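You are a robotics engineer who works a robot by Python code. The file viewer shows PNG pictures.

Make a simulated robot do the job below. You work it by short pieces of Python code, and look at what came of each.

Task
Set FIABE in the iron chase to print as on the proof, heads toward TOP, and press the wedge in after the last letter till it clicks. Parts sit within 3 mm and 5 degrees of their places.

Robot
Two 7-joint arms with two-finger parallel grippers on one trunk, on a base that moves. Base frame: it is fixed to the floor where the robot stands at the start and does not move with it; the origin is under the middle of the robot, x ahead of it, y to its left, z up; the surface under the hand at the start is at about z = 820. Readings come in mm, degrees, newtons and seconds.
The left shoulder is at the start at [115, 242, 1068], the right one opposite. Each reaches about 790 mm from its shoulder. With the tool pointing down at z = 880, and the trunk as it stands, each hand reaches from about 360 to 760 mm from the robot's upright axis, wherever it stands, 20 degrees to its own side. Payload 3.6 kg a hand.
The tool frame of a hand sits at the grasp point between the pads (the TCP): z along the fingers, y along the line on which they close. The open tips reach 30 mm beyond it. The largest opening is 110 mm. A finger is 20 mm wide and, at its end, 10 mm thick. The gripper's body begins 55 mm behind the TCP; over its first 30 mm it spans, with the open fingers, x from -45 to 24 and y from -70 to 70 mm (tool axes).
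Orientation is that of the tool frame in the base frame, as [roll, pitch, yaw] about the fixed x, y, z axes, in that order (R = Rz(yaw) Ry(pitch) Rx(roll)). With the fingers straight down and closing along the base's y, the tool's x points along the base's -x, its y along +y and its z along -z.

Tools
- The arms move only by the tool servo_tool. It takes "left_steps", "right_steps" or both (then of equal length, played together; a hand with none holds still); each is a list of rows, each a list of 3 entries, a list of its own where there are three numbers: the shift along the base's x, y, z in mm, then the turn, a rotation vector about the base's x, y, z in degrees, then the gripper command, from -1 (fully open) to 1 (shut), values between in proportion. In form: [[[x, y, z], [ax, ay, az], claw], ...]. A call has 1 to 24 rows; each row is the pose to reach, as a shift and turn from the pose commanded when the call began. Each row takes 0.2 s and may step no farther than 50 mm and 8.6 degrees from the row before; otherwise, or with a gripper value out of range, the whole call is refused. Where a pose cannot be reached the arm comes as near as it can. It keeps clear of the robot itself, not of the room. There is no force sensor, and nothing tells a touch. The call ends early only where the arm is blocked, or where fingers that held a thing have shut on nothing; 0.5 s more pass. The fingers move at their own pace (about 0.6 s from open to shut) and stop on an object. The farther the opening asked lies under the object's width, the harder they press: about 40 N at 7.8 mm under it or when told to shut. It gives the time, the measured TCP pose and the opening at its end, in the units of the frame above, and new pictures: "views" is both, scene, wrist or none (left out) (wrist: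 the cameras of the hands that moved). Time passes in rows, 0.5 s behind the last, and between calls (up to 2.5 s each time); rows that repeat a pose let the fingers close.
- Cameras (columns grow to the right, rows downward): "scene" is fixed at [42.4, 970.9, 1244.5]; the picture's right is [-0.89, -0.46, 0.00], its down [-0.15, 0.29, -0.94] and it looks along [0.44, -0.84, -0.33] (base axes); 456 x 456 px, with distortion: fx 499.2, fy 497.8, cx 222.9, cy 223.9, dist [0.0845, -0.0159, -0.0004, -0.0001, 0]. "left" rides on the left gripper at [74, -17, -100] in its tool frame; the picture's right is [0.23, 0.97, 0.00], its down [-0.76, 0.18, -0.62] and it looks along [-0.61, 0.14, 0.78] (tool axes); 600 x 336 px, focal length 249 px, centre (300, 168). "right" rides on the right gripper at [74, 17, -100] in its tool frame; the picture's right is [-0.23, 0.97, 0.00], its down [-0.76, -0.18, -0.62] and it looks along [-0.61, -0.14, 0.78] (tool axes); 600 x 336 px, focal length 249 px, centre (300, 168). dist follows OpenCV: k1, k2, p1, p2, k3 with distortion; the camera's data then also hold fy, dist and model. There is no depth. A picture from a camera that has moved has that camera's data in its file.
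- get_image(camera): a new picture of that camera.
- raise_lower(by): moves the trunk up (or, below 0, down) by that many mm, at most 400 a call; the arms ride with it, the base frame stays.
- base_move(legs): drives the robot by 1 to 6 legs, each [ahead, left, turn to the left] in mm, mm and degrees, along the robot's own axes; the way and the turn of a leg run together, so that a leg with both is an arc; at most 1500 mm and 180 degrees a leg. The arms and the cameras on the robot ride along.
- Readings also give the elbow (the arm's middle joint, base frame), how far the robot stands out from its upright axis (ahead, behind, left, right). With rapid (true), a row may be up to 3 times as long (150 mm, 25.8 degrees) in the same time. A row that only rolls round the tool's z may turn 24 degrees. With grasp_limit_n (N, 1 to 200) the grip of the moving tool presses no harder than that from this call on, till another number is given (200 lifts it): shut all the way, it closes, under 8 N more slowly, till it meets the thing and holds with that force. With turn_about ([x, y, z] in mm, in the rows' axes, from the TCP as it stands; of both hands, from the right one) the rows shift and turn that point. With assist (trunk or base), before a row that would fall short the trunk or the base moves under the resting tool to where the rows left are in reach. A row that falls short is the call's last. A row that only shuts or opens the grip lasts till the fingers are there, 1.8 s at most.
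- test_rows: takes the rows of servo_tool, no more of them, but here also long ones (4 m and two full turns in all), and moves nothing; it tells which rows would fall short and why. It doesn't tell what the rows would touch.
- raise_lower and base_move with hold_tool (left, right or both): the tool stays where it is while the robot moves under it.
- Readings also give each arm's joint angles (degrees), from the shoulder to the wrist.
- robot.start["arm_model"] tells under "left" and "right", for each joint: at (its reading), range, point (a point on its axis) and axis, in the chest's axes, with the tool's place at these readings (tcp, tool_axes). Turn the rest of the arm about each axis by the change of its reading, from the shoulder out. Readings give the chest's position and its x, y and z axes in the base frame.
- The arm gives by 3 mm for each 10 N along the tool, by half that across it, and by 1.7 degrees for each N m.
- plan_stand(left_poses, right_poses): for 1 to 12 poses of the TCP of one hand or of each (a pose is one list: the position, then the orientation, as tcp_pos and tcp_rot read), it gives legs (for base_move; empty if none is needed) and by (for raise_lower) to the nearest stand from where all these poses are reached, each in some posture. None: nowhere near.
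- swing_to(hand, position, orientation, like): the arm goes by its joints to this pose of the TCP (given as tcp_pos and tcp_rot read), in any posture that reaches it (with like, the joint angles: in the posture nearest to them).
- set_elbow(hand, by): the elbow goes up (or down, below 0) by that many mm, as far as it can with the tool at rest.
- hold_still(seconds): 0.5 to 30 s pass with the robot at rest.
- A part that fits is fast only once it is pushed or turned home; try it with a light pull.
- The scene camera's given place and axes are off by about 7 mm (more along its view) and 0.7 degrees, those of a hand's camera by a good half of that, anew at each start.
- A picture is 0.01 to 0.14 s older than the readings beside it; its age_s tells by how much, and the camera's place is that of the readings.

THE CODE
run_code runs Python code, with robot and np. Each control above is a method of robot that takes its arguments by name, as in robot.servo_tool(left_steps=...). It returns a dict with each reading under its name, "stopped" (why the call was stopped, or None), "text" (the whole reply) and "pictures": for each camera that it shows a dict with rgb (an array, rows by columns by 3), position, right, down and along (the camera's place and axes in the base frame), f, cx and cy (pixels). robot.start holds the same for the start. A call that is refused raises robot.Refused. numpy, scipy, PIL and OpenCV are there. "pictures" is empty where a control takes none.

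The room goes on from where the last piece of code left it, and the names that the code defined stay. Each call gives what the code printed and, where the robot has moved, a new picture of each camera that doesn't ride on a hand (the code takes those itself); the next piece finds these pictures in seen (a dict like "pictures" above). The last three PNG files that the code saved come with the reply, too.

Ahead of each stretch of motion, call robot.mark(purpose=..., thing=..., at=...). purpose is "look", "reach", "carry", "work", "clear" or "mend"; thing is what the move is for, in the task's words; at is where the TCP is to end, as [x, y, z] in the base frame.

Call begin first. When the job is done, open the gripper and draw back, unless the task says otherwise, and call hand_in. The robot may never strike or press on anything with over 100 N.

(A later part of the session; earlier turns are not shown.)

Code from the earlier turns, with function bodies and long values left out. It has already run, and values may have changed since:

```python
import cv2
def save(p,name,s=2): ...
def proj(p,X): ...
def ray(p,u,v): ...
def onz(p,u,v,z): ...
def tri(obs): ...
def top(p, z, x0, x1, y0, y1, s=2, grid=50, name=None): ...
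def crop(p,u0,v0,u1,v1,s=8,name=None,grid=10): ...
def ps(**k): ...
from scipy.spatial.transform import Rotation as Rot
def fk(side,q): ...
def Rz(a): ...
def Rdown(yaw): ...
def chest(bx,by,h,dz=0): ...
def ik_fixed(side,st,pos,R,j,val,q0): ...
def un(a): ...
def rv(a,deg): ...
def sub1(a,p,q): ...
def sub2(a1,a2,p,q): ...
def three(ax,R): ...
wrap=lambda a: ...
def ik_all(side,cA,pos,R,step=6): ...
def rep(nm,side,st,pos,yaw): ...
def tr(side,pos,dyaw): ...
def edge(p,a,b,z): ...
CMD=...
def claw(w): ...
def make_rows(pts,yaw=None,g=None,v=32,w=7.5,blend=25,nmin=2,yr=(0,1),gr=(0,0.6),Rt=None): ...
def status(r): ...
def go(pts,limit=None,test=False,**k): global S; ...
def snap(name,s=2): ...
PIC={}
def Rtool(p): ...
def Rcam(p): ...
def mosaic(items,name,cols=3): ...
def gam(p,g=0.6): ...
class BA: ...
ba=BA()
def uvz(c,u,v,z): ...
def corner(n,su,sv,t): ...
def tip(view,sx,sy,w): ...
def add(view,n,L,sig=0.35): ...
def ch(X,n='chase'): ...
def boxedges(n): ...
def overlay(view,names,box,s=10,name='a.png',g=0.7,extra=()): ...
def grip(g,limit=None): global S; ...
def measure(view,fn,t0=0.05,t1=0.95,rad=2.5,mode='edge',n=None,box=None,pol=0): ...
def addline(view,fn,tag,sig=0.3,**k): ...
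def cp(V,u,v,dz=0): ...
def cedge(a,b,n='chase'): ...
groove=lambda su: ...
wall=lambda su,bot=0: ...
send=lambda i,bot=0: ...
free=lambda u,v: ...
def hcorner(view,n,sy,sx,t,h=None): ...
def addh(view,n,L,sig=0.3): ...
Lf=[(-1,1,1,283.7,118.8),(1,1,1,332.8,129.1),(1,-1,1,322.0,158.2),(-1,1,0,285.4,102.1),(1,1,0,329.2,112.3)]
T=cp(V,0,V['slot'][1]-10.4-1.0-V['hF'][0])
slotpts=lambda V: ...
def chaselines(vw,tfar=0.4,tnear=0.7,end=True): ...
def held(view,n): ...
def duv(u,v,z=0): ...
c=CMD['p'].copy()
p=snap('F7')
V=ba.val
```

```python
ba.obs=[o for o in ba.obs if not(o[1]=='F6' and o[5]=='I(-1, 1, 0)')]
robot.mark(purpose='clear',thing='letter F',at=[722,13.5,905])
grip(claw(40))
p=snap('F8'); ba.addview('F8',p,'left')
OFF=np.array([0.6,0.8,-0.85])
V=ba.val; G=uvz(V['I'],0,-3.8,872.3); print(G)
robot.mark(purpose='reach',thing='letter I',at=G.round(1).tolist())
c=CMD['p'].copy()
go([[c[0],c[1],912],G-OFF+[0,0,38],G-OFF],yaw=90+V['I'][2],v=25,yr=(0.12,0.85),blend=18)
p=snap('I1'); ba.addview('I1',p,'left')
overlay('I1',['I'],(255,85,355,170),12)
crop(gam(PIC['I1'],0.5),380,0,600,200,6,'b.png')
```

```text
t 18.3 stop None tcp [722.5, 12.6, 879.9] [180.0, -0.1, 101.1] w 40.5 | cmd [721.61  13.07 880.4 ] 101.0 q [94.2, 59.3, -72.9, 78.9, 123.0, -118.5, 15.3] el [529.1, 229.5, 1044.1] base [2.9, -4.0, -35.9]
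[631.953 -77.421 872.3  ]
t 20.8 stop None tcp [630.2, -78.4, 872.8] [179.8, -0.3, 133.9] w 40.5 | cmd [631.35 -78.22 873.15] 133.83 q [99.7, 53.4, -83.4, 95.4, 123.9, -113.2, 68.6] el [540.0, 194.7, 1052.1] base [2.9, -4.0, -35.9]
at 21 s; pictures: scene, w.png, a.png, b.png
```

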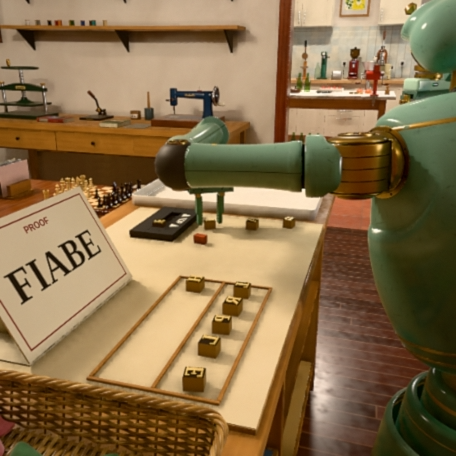

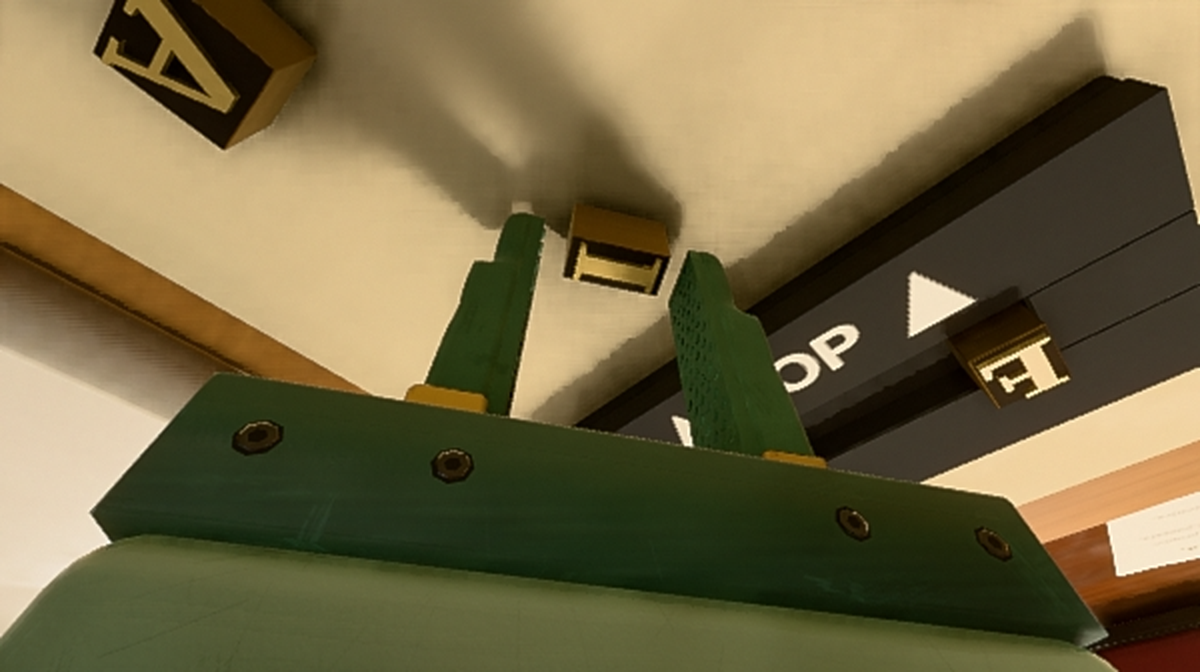

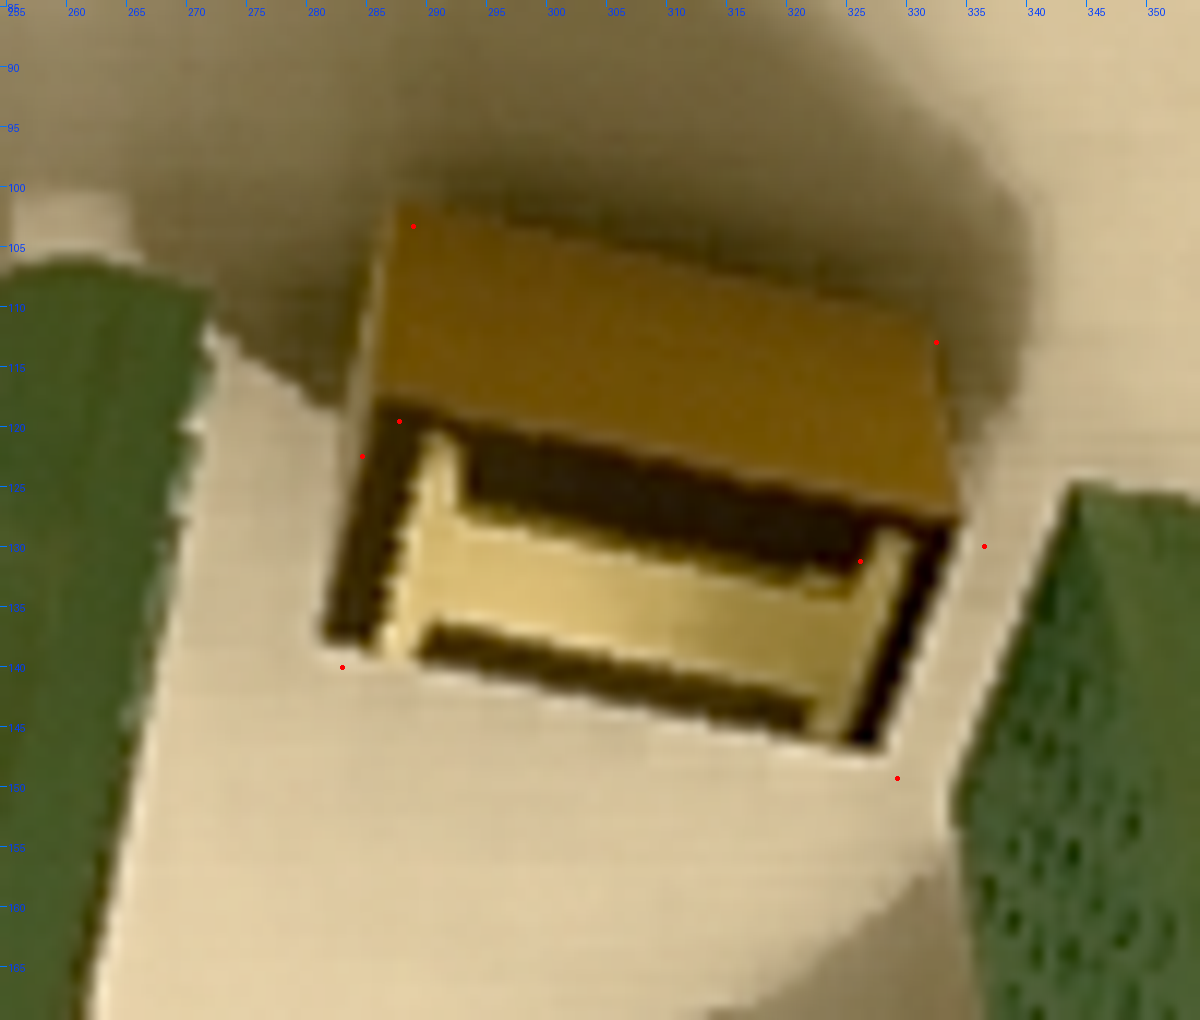

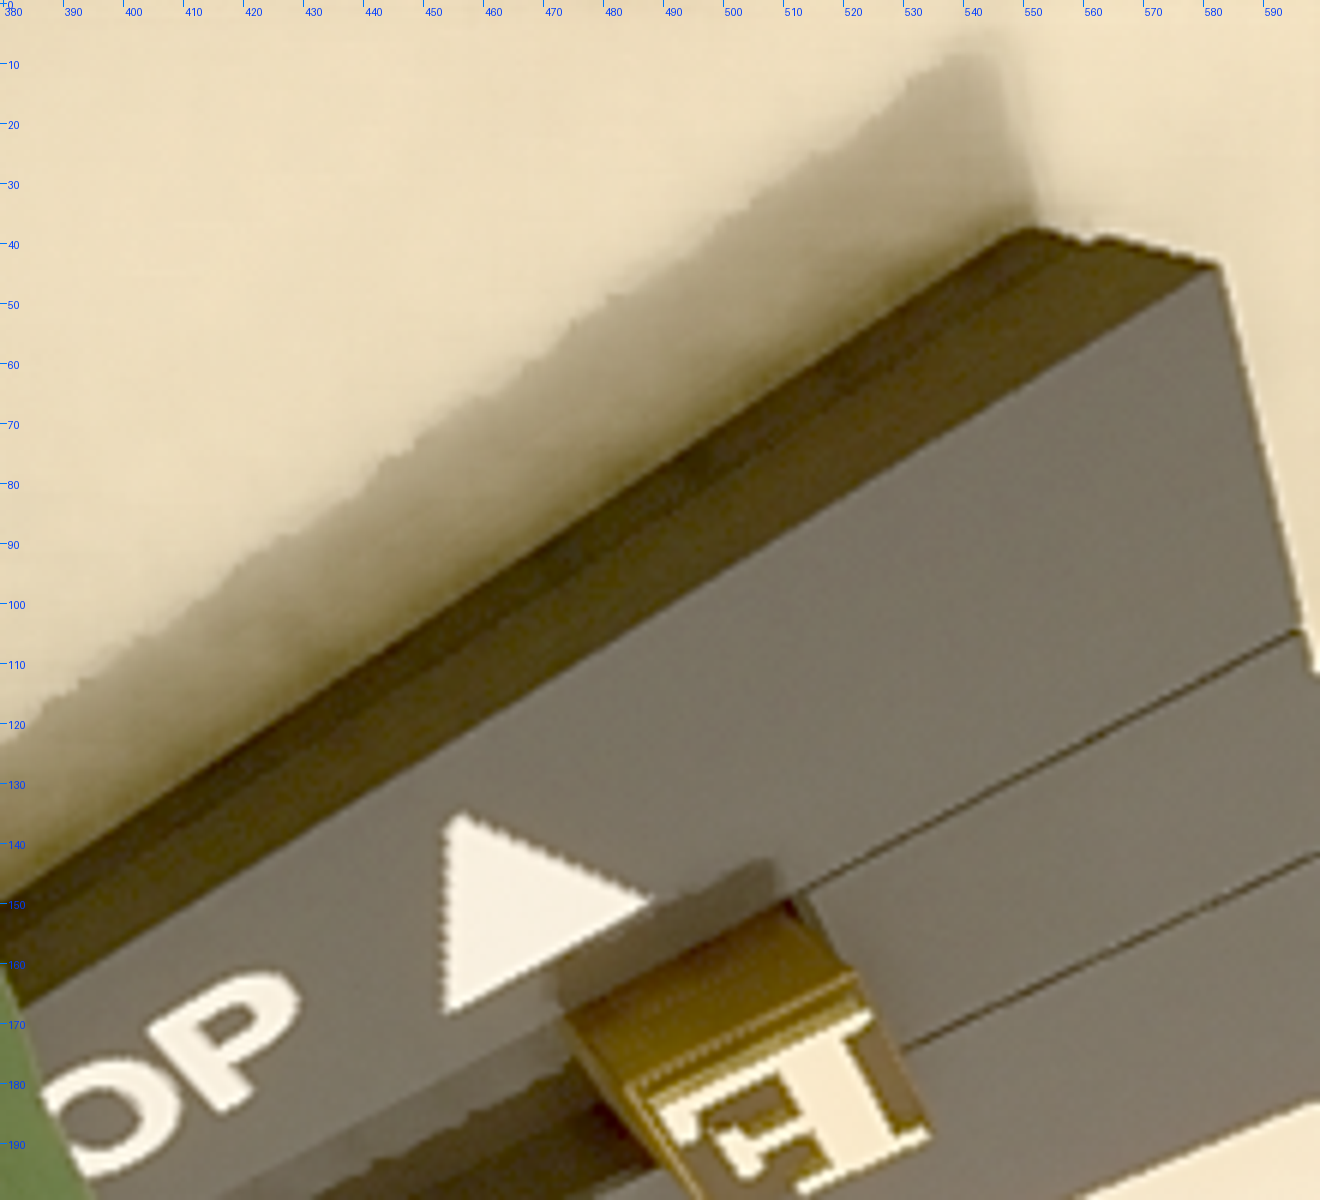

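```python
for n in ba.sig:
    if n.startswith('v_'): ba.sig[n]=np.array([.5]*3+[.09]*3)
_add=ba.addview
def addview(n,p,kind):
    _add(n,p,kind)
    if kind=='left': ba.sig['v_'+n]=np.array([.5]*3+[.09]*3)
ba.addview=addview
def corner(n,su,sv,t):
    if n.startswith('chase'): return lambda V: uvz(V[n],su*(V['chase'][3]/2-0.6*(1-t)),sv*V['chase'][4]/2,V['z'][0]+t*V['chase'][5])
    if n.endswith('p'):
        def f(V):
            l=uvz(V[n],su*V['body'][0]/2,sv*V[n[:-1]][3]/2,0); return cp(V,l[0],l[1],-V['slot'][3]+t*V['body'][1])
        return f
    return lambda V: uvz(V[n],su*V['body'][0]/2,sv*V[n][3]/2,V['z'][0]+t*V['body'][1])
ba.obs=[(o[0],o[1],corner('chase',*eval(o[5][5:])),o[3],0.5,o[5]) if o[5].startswith('chase(') else o for o in ba.obs]
add('I1','I',[(-1,1,1,285.5,117.2),(1,1,1,334.7,127.6),(1,-1,1,327.8,147.4),(-1,-1,1,281.0,138.0),(-1,1,0,287.0,100.9),(1,1,0,330.9,111.0)],0.3)
addline('I1',cedge((-1,1,1),(-1,-1,1)),'near',t0=0.02,t1=0.5,rad=4,pol=-1)
addline('I1',cedge((-1,1,0),(-1,-1,0)),'nearb',t0=0.02,t1=0.5,rad=4,sig=0.5)
addline('I1',cedge((-1,1,1),(1,1,1)),'endtop',t0=0.02,t1=0.25,rad=4)
addline('I1',groove(1),'g+',mode='line',t0=0.3,t1=0.8,rad=4); addline('I1',groove(-1),'g-',mode='line',t0=0.1,rad=4)
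ba.solve(); ba.show('c_left','z','body','chase','slot','I','v_I1','v_F6','v_F7')
overlay('I1',['A'],(35,0,170,85),10,'a.png')
overlay('I1',[],(460,135,550,215),12,'b.png',g=0.5,extra=slotpts(ba.val))
overlay('F8',[],(260,85,350,170),12,'c.png',g=0.5,extra=slotpts(ba.val))
```

```text
I1 near [1.2 1.1 1.2 1.3 1.3 1.3 1.3 1.3 1.2 1.3 1.3 1.4]
I1 nearb [1.1 1.2 1.2 1.2 1.1 1.1 1.2 1.2 1.2 1.2 1.3 1.3]
I1 endtop [-3.7 -3.7 -3.6 -3.5]
I1 g+ [0.2 0.2 0.2 0.3 0.2 0.4]
I1 g- [0.3 0.3 0.4 0.5 0.4 0.5 0.6 0.5 0.6 0.6 0.6]
rms 0.5615752543501368
  big start tip [-0.21 -1.11]
c_left [-0.72 -2.49  0.6   0.03 -0.09 -0.21] +- [0.3  0.19 0.52 0.06 0.07 0.06]
z [829.91] +- [0.57]
body [27.64 20.9 ] +- [0.08 0.12]
chase [731.73 -38.84  10.9  110.37 209.21  18.51] +- [0.37 0.62 0.09 0.26 1.1  0.13]
slot [ 14.95  64.21 -64.    11.    15.25] +- [0.04 0.55 4.   3.   0.08]
I [628.6  -75.09  43.87  13.31] +- [0.3  0.38 0.28 0.15]
v_I1 [ 1.28 -0.32 -0.41 -0.12  0.01  0.03] +- [0.29 0.3  0.29 0.08 0.07 0.07]
v_F6 [-0.51 -0.03  0.39 -0.08  0.06 -0.05] +- [0.28 0.26 0.27 0.08 0.07 0.05]
v_F7 [-0.37 -0.26  0.62 -0.01 -0.04 -0.03] +- [0.28 0.26 0.26 0.08 0.08 0.06]
at 21 s; pictures: a.png, b.png, c.png
```

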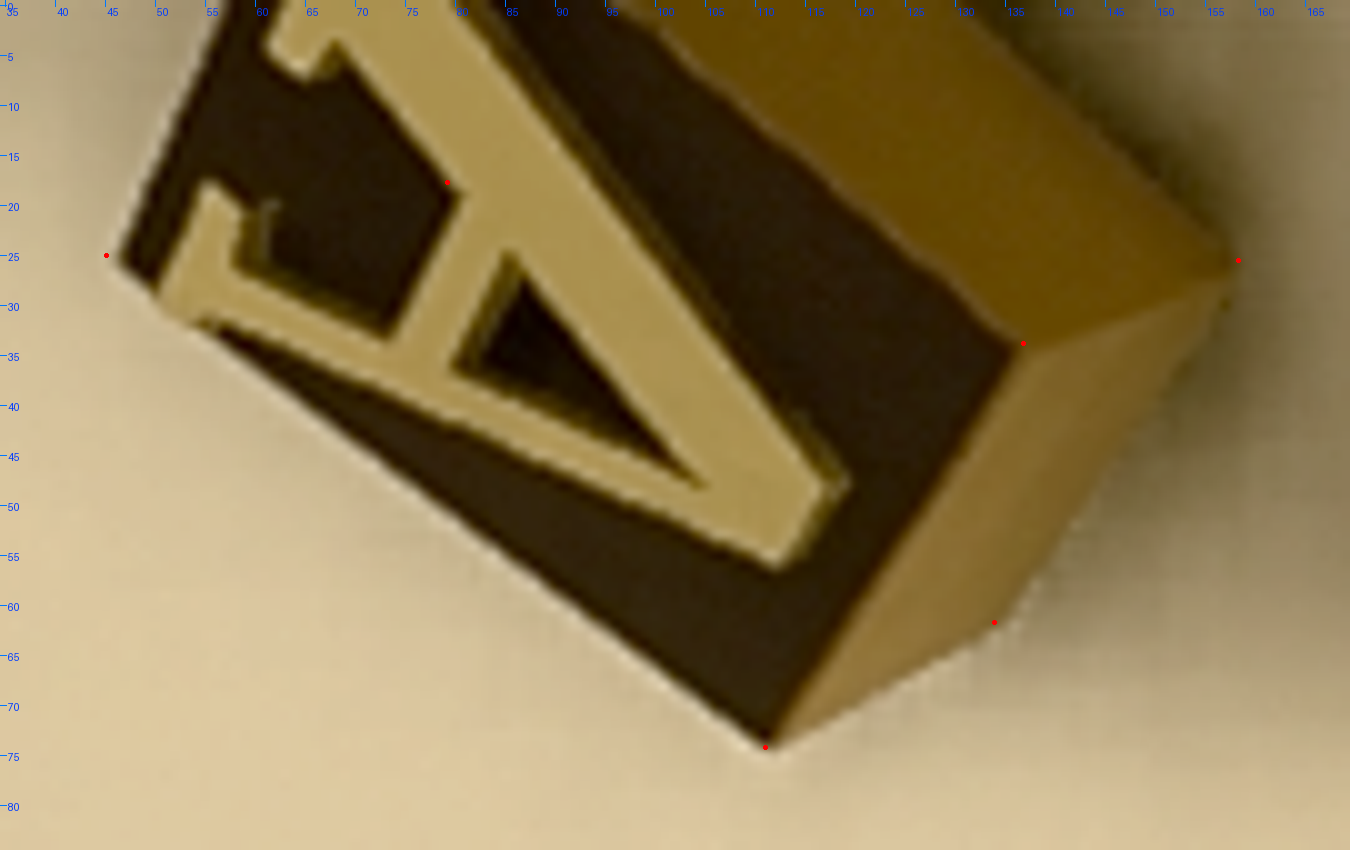

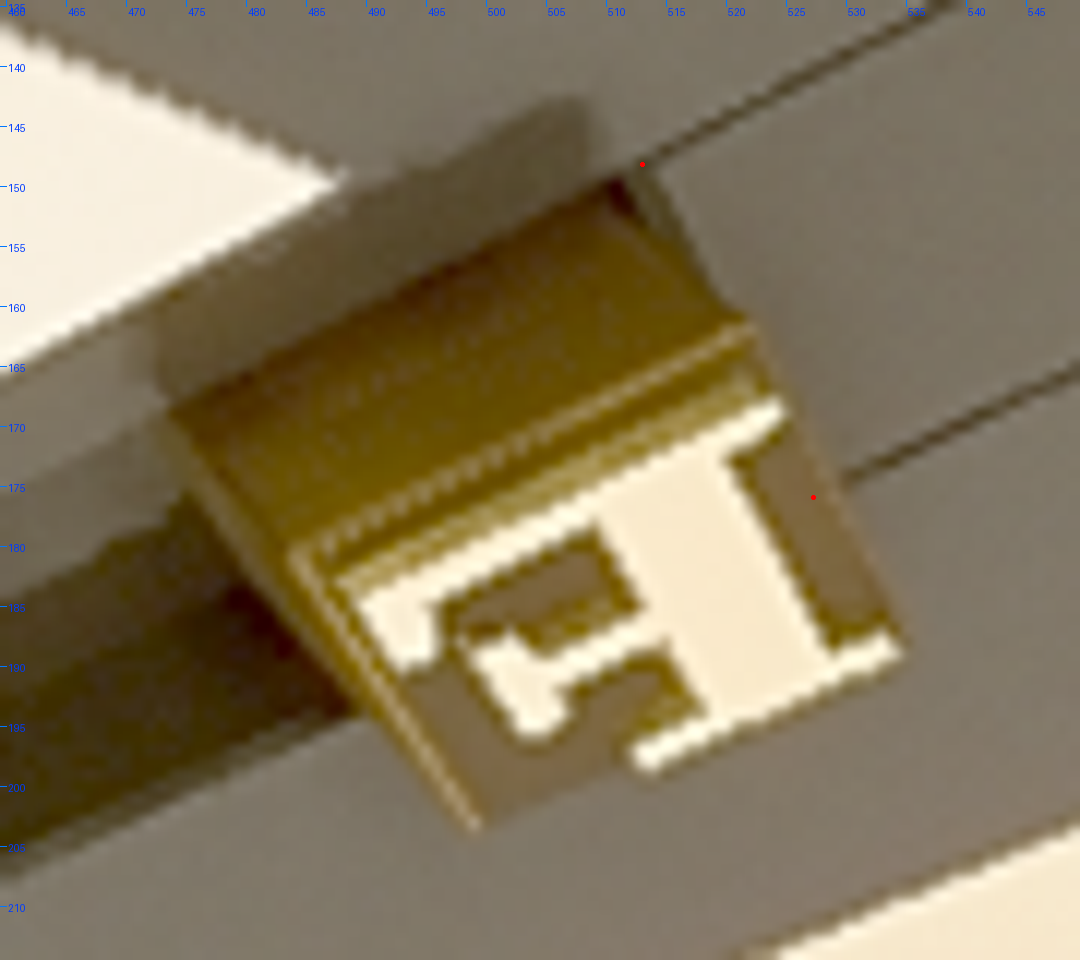

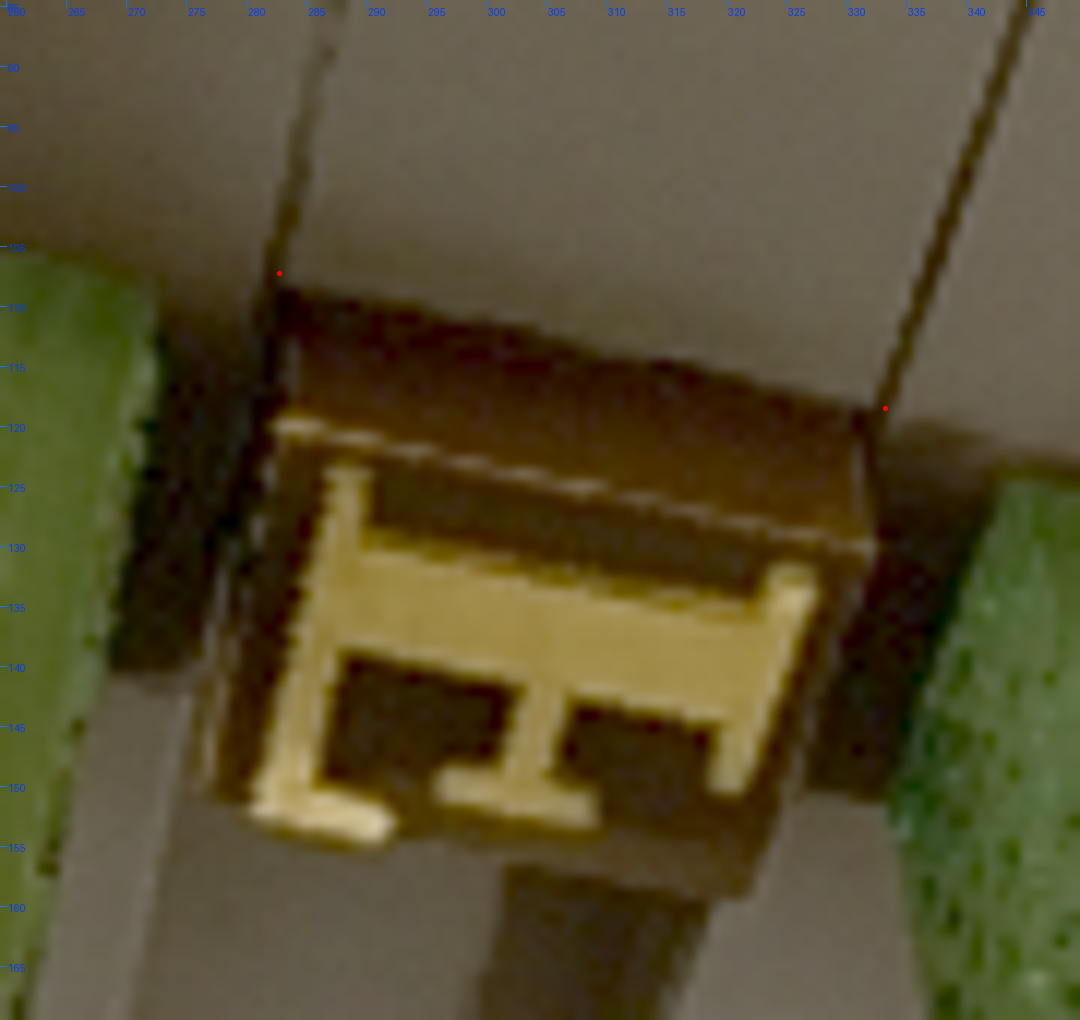

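```python
add('I1','A',[(-1,-1,1,45.8,25.6),(1,-1,1,111.6,74.7),(1,1,1,136.6,34.6),(1,1,0,158.4,25.8),(1,-1,0,134.6,62.0)],0.5)
ba.par('Fp',[0,52.4,0],[0.6,3,1.5]); ba.pri['slot'][3]=10; ba.sig['slot'][3]=0.4
add('I1','Fp',[(-1,1,1,522.2,161.5),(-1,-1,1,483.8,180.8),(1,-1,1,499.2,203.7)],0.5)
add('F8','Fp',[(-1,1,1,282.4,119.6),(1,1,1,332.3,130.2),(1,-1,1,321.7,159.4)],0.4)
chaselines('F8')
grip(1.0)
p=snap('I2'); ba.addview('I2',p,'left')
V=ba.val; T=cp(V,0,41.1-9.9-0.5); T[2]=907; print(T)
robot.mark(purpose='carry',thing='letter I',at=[T[0],T[1],880.5])
c=CMD['p'].copy()
go([[c[0],c[1],912],T-OFF+[-12,-12,4],T-OFF],yaw=100.9,v=25,yr=(0.12,0.9),blend=18)
p=snap('I3'); ba.addview('I3',p,'left')
overlay('I3',['Fp'],(255,45,365,170),10,g=0.5,extra=slotpts(V))
crop(gam(PIC['I2']),265,90,350,160,14,'b.png',grid=5)
```

```text
F8 far [-0.  -0.  -0.   0.1 -0.  -0.  -0.  -0.  -0.  -0.   0.1  0.1]
F8 endtop [-0.2 -0.2 -0.3 -0.3 -0.3 -0.2 -0.2 -0.3 -0.4 -0.4 -0.4 -0.4]
F8 near [1.6 1.2 1.1 0.9 0.7 0.6 0.9 0.9 0.7 0.6 0.4 0.2]
F8 g+ [0.3 0.3 0.3 0.3 0.2 0.3 0.2 0.3 0.3 0.2]
F8 g- [ 0.6 -0.  -0.1  0.5  0.1  0.7  0.6 -0.   0.6  0.4]
F8 s+ [ 0.1 -0.   0.2 -0.1 -0. ]
t 21.7 stop None tcp [630.9, -78.5, 871.8] [179.9, -0.1, 134.0] w 27.4 | cmd [631.35 -78.22 873.15] 133.83 q [99.6, 53.5, -83.2, 95.5, 123.8, -113.0, 68.5] el [539.7, 196.4, 1054.6] base [2.9, -4.0, -35.9]
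[725.922  -8.696 907.   ]
t 23.9 stop None tcp [725.0, -9.5, 906.8] [179.7, -0.4, 100.9] w 27.3 | cmd [725.32  -9.5  907.85] 100.9 q [98.3, 55.2, -73.4, 75.6, 126.1, -123.7, 18.9] el [538.6, 209.7, 1054.4] base [2.9, -4.0, -35.9]
at 24 s; pictures: scene, w.png, a.png, b.png
```

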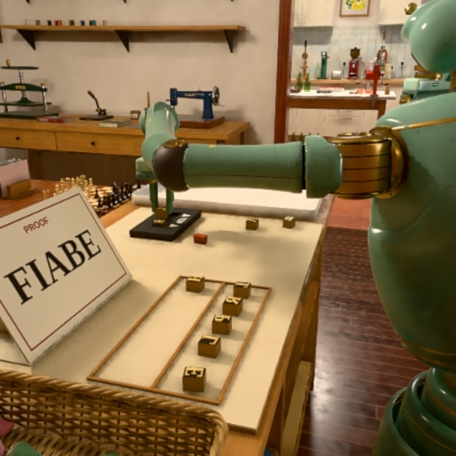

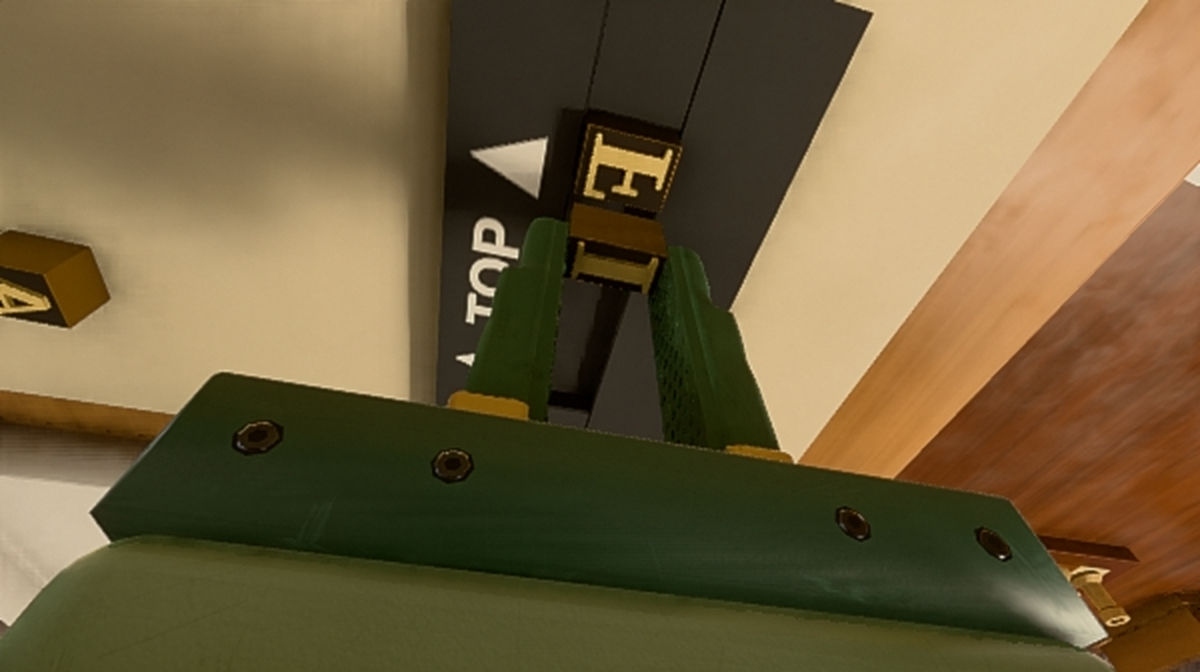

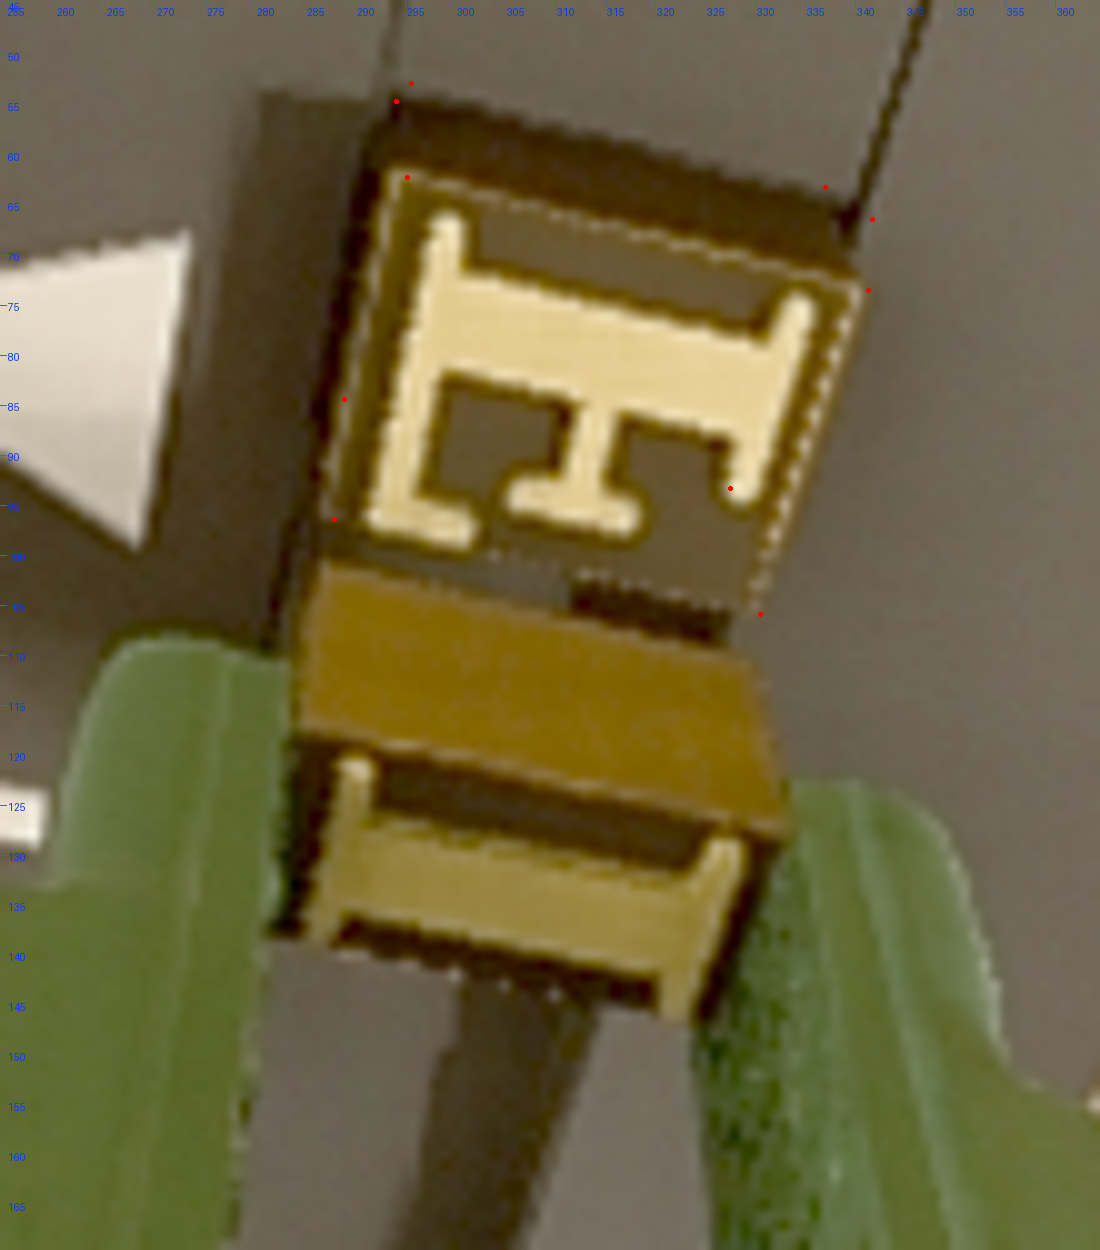

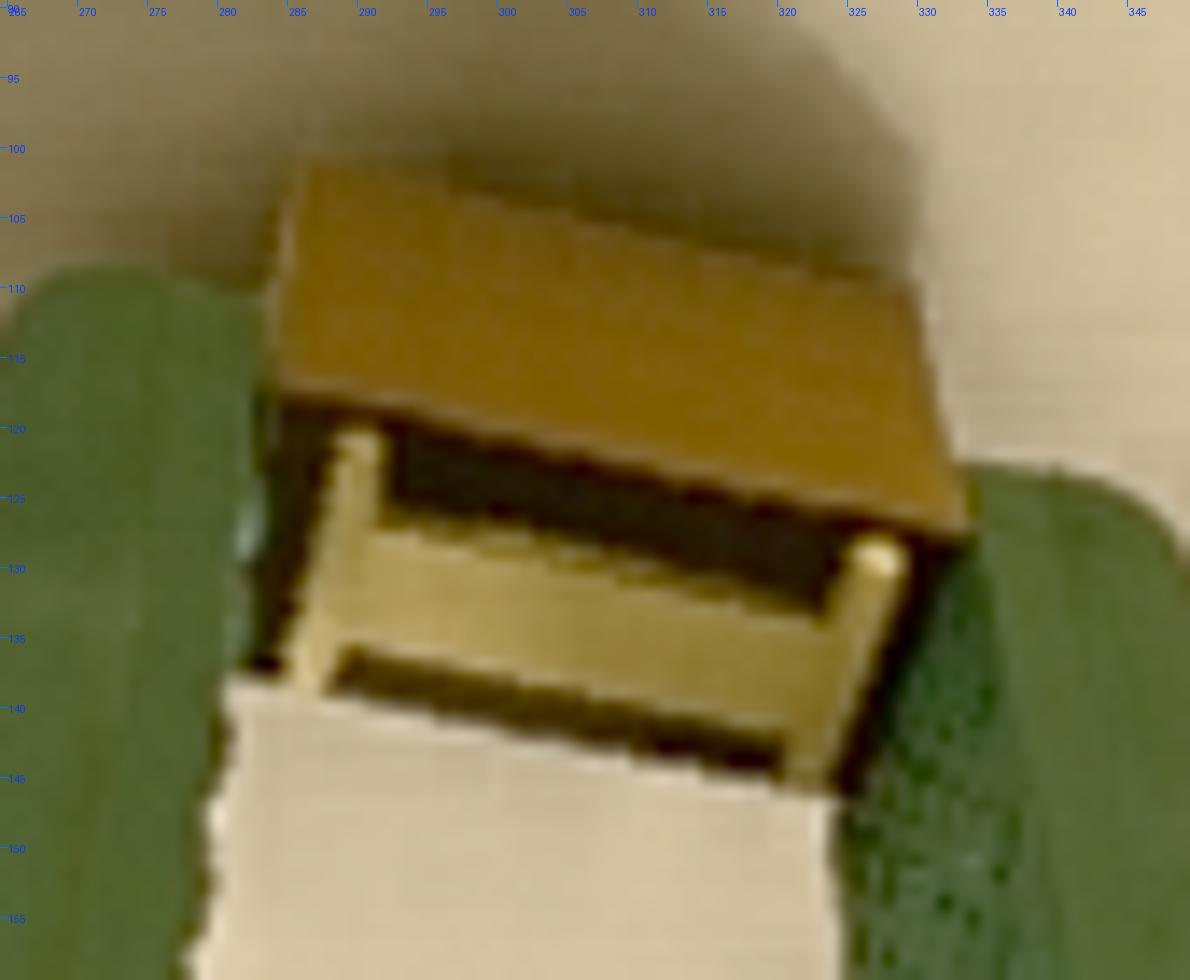

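```python
ba.obs=[o for o in ba.obs if not(o[1] in('F7','F8','F6') and o[5]=='near')]
addh('I3','I',[(-1,1,1,283.8,117.2),(1,1,1,333.3,127.8),(1,-1,1,326.2,146.8),(-1,1,0,285.6,100.1),(1,1,0,329.4,110.3)])
# the sort's foot stood on the mat when gripped
ba.obs=[o for o in ba.obs]
ba.pri['hI'][2]=(ba.tool('I1')[0][2]+PIC['I2']['tm'][2])/2-ba.val['z'][0]; ba.sig['hI'][2]=0.4
add('I3','Fp',[(-1,1,1,293.0,61.4),(1,1,1,339.8,72.8),(1,-1,1,329.0,105.4),(-1,-1,1,285.8,96.2)],0.4)
addline('I3',cedge((1,1,1),(1,-1,1)),'far',t0=0.02,t1=0.55)
addline('I3',groove(1),'g+',mode='line',t0=0.3); addline('I3',groove(-1),'g-',mode='line',t0=0.4,sig=0.6); addline('I3',send(1),'s+',t0=0.1,t1=0.9,pol=-1)
addline('I3',wall(1),'w+',t0=0.5,t1=0.95,sig=0.5); addline('I3',send(2),'s-',t0=0.45,t1=0.9,pol=1); addline('I3',send(2,1),'s-b',t0=0.45,t1=0.8,pol=-1,sig=1)
import time; t0=time.time()
ba.solve(); print(time.time()-t0); ba.show('c_left','z','body','chase','slot','F','Fp','I','hI','A','v_I3'); held('I3','I'); print(ba.tool('I3')[0], Rot.from_matrix(ba.tool('I3')[1]).as_euler('xyz',degrees=True))
overlay('I3',[],(265,175,320,220),20,g=0.45,extra=slotpts(ba.val))
```

```text
I3 far [2.  1.9 1.8 1.8 1.9 1.7 1.7 1.8 1.7 1.6 1.6 1.7]
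I3 g+ [1.9 1.8 1.7 1.7 1.7 1.7 1.7]
I3 g- [1.8 1.6 1.7 1.7 1.7 1.8]
I3 s+ [-1.7 -1.7 -1.8 -1.4 -1.6]
I3 w+ [-1.6  1.2  1.2  1.   1.1  1.1  1.1  1.2  1.1]
I3 s- [-1.2 -1.2]
I3 s-b [-0.2 -0.4]
rms 0.5786635459996893
  big start tip [-0.25 -1.19]
  big I3 w+ [-2.9  -0.07 -0.04 -0.21 -0.08 -0.05 -0.02  0.11  0.04]
3.5628602504730225
c_left [-0.76 -2.39  0.56  0.04 -0.11 -0.24] +- [0.29 0.19 0.45 0.06 0.06 0.06]
z [830.08] +- [0.48]
body [27.65 20.93] +- [0.07 0.11]
chase [731.5  -38.69  10.94 110.05 209.17  18.49] +- [0.3  0.58 0.08 0.23 1.06 0.13]
slot [ 14.9   64.23 -63.49  10.36  15.24] +- [0.04 0.52 0.69 0.19 0.07]
F [356.6  105.46  15.46  20.76] +- [0.29 0.34 0.17 0.1 ]
Fp [-0.17 51.85  0.19] +- [0.11 0.53 0.28]
I [628.46 -74.84  43.89  13.23] +- [0.27 0.33 0.27 0.13]
hI [ 4.33 -0.32 42.34  0.07  0.7   0.02] +- [0.27 0.12 0.36 0.18 0.43 0.23]
A [ 534.69 -126.21    9.09   25.81] +- [0.35 0.41 0.24 0.17]
v_I3 [ 0.81 -0.49  0.23 -0.02 -0.03 -0.  ] +- [0.24 0.24 0.29 0.09 0.09 0.07]
[[-13.96  41.01  16.34]
 [ 13.69  41.    16.46]
 [-13.96  27.78  16.11]
 [ 13.69  27.77  16.24]]
[725.779  -9.392 907.179] [179.669  -0.286 100.934]
at 24 s; pictures: a.png
```

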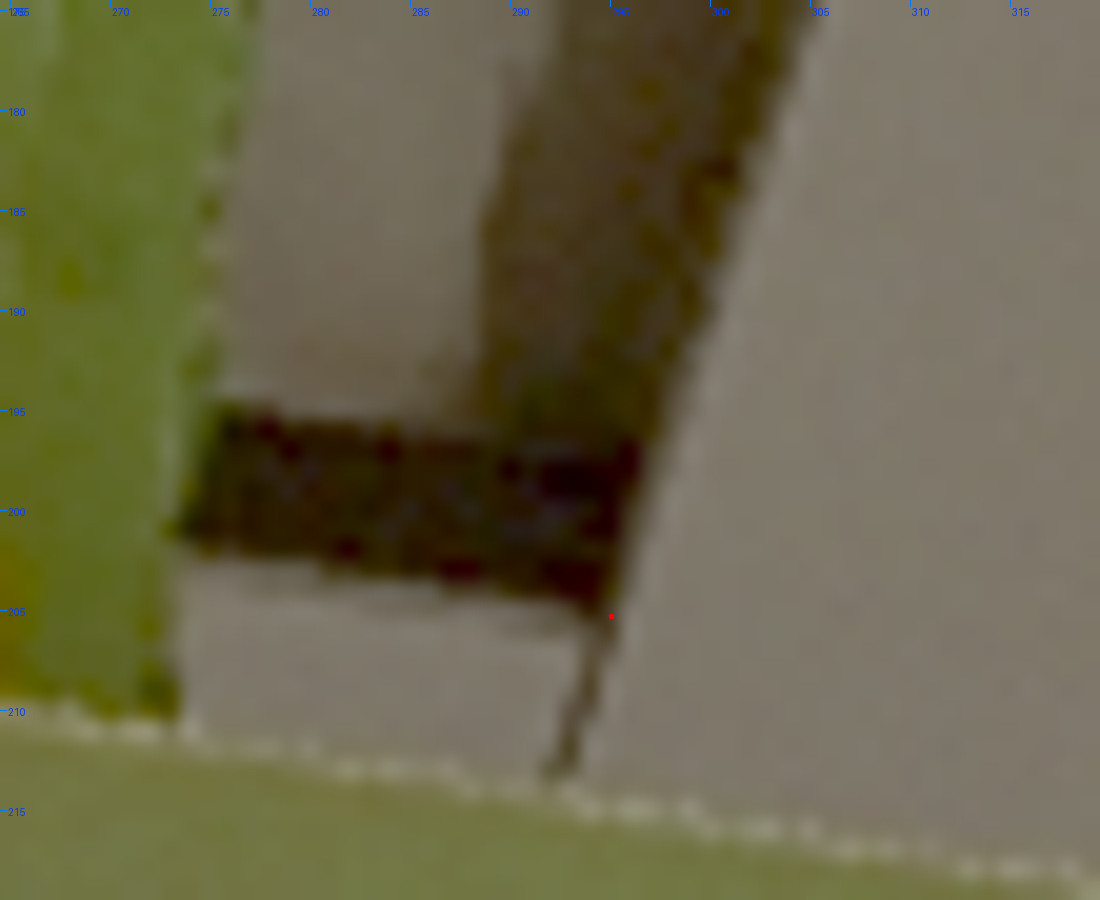

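```python
c=CMD['p'].copy()
go([c+duv(0.15,-0.8,-2),c+duv(0.15,-0.8,-25.5),c+duv(0.15,1.2,-26.4)],v=4.5,blend=1.5)
p=snap('I4'); ba.addview('I4',p,'left')
def local(vw,tfar=0.5,g0=0.4,end=True):
    for k in range(2):
        addline(vw,cedge((1,1,1),(1,-1,1)),'far',t0=0.02,t1=tfar,rad=3)
        if g0<0.9:
            addline(vw,groove(1),'g+',mode='line',t0=g0,rad=3); addline(vw,groove(-1),'g-',mode='line',t0=g0,sig=0.6,rad=3)
        if end: addline(vw,send(1),'s+',t0=0.1,t1=0.9,pol=-1,rad=3)
        ba.solve(free=['v_'+vw],show=4)
local('I4'); ba.show('v_I4'); held('I4','I'); print(ba.tool('I4')[0]); V=ba.val
overlay('I4',['Fp'],(255,55,365,170),10,g=0.5,extra=slotpts(V)+[hcorner('I4','I',sy,sx,1)(V) for sx in (1,-1) for sy in (1,-1)])
```

```text
t 25.8 stop None tcp [725.2, -8.3, 880.5] [179.7, -0.3, 101.0] w 27.3 | cmd [725.24  -8.29 881.45] 100.9 q [94.7, 55.5, -72.6, 75.9, 122.3, -119.5, 16.5] el [535.0, 210.3, 1037.9] base [2.9, -4.0, -35.9]
I4 far [1.3 1.3 1.3 1.3 1.3 1.3 1.3 1.2 1.2 1.2 1.2 1.2]
I4 g+ [1.3 1.3 1.3 1.2 1.2 1.2 1.2]
I4 g- [0.9 1.4 1.  0.8 1.4 1.2 1.3]
I4 s+ [-1.3 -1.2 -1.2 -1.2 -1.2 -0.8]
rms 0.5679197710674432
  big I3 w+ [-2.9  -0.07 -0.04 -0.21 -0.08 -0.05 -0.02  0.11  0.04]
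I4 far [-0.1 -0.1 -0.  -0.  -0.  -0.  -0.  -0.   0.1  0.1  0.1  0.1]
I4 g+ [-0.  -0.   0.1 -0.  -0.  -0.   0.1]
I4 g- [-0.1  0.2 -0.  -0.3  0.2  0.2  0.1]
I4 s+ [-0.1 -0.  -0.1 -0.1 -0.1  0.2]
rms 0.5666456349126225
  big I3 w+ [-2.9  -0.07 -0.04 -0.21 -0.08 -0.05 -0.02  0.11  0.04]
v_I4 [ 0.65 -0.37  0.33 -0.02 -0.02  0.03] +- [0.11 0.09 0.21 0.09 0.09 0.08]
[[-13.89  41.64  -9.99]
 [ 13.76  41.65  -9.87]
 [-13.89  28.41 -10.2 ]
 [ 13.77  28.42 -10.09]]
[725.737  -8.713 880.858]
at 26 s; pictures: scene, w.png, a.png
```

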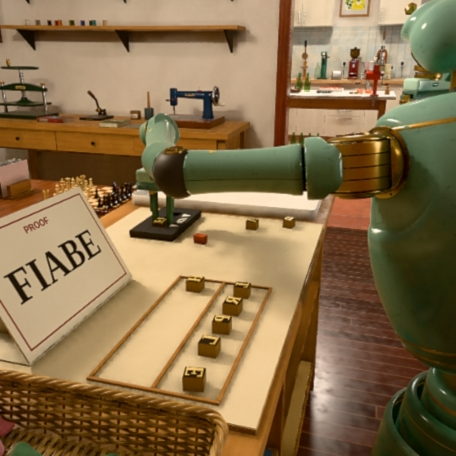

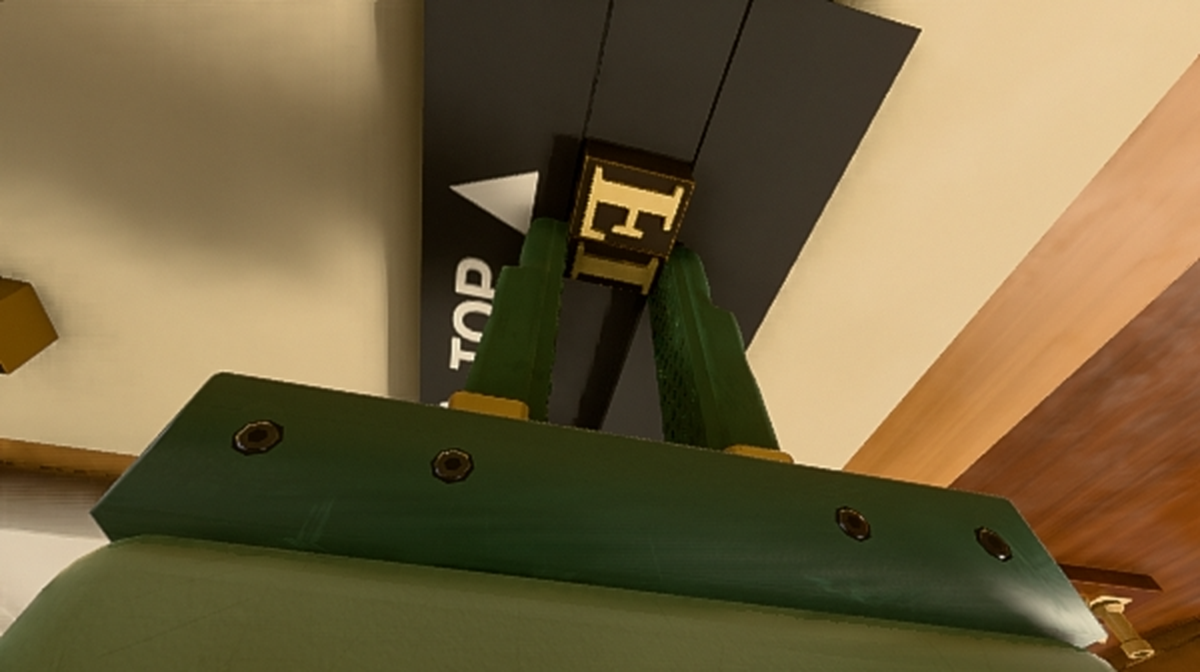

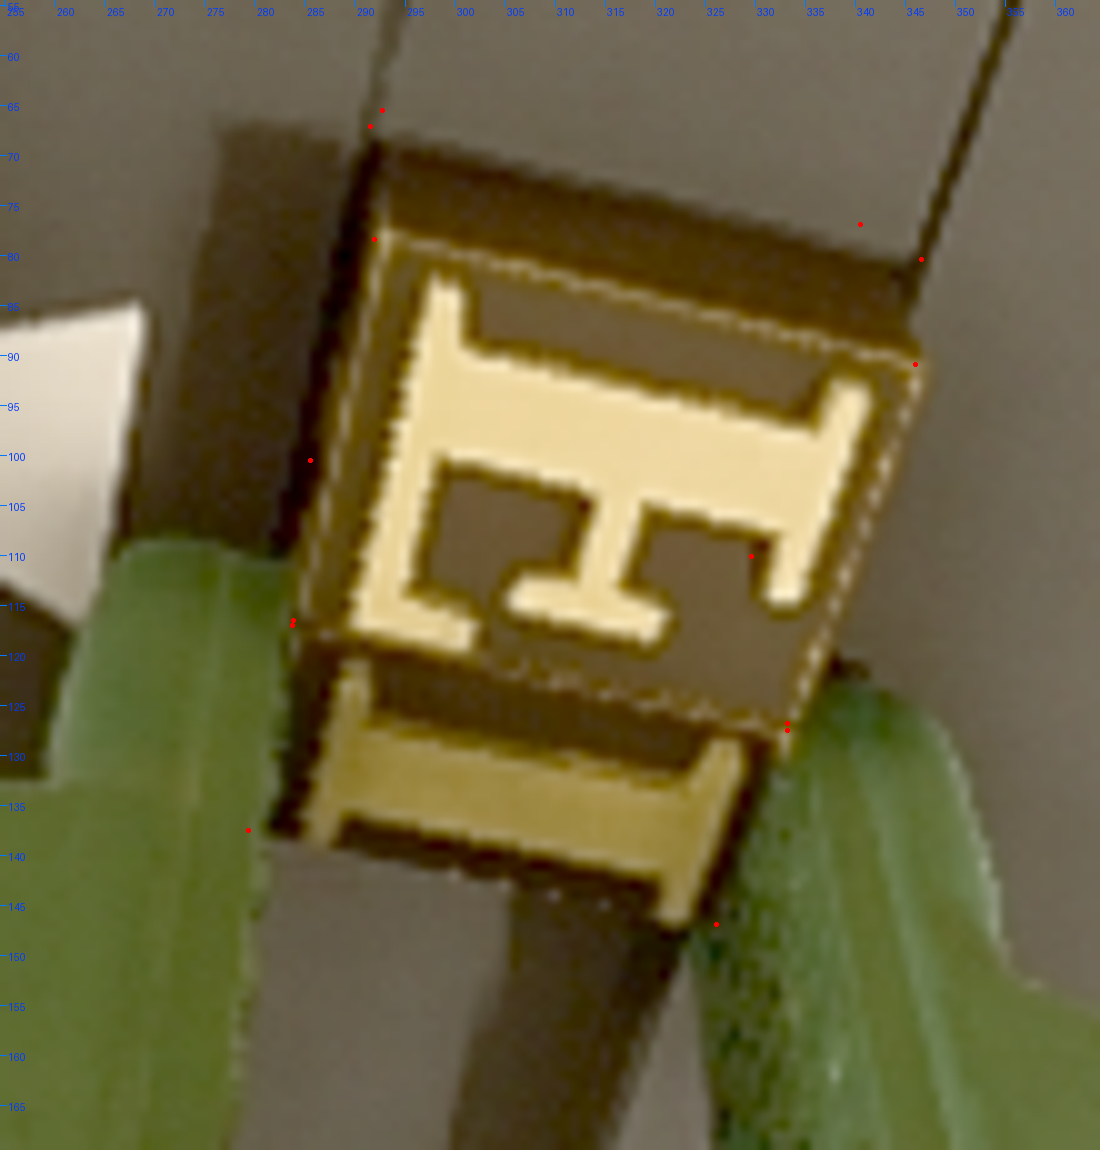

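```python
ba.obs=[o for o in ba.obs if not(o[1]=='I3' and o[5]=='w+')]
robot.mark(purpose='clear',thing='letter I',at=[725.7,-8.7,905])
grip(claw(40))
OFF=np.array([0.4,0.0,-0.75])
V=ba.val; G=uvz(V['A'],0,0,872.4); print(G)
robot.mark(purpose='reach',thing='letter A',at=G.round(1).tolist())
c=CMD['p'].copy()
go([[c[0],c[1],912],G-OFF+[0,0,38],G-OFF],yaw=90+V['A'][2],v=30,yr=(0.12,0.85),blend=18)
p=snap('A1'); ba.addview('A1',p,'left')
overlay('A1',['A'],(255,85,355,170),12)
overlay('A1',['B'],(100,100,220,200),10,'b.png')
```

```text
t 26.4 stop None tcp [725.6, -8.0, 880.5] [179.7, -0.4, 101.0] w 40.3 | cmd [725.24  -8.29 881.45] 100.9 q [94.7, 55.5, -72.6, 75.9, 122.4, -119.6, 16.4] el [536.6, 206.8, 1040.8] base [2.9, -4.0, -35.9]
[ 534.69  -126.208  872.4  ]
t 29.2 stop None tcp [534.9, -126.7, 872.1] [179.8, -0.1, 99.1] w 40.3 | cmd [ 534.29 -126.21  873.15] 99.09 q [98.4, 47.0, -82.5, 109.8, 124.4, -115.2, 55.4] el [546.0, 162.2, 1044.7] base [2.9, -4.0, -35.9]
at 29 s; pictures: scene, w.png, a.png, b.png
```

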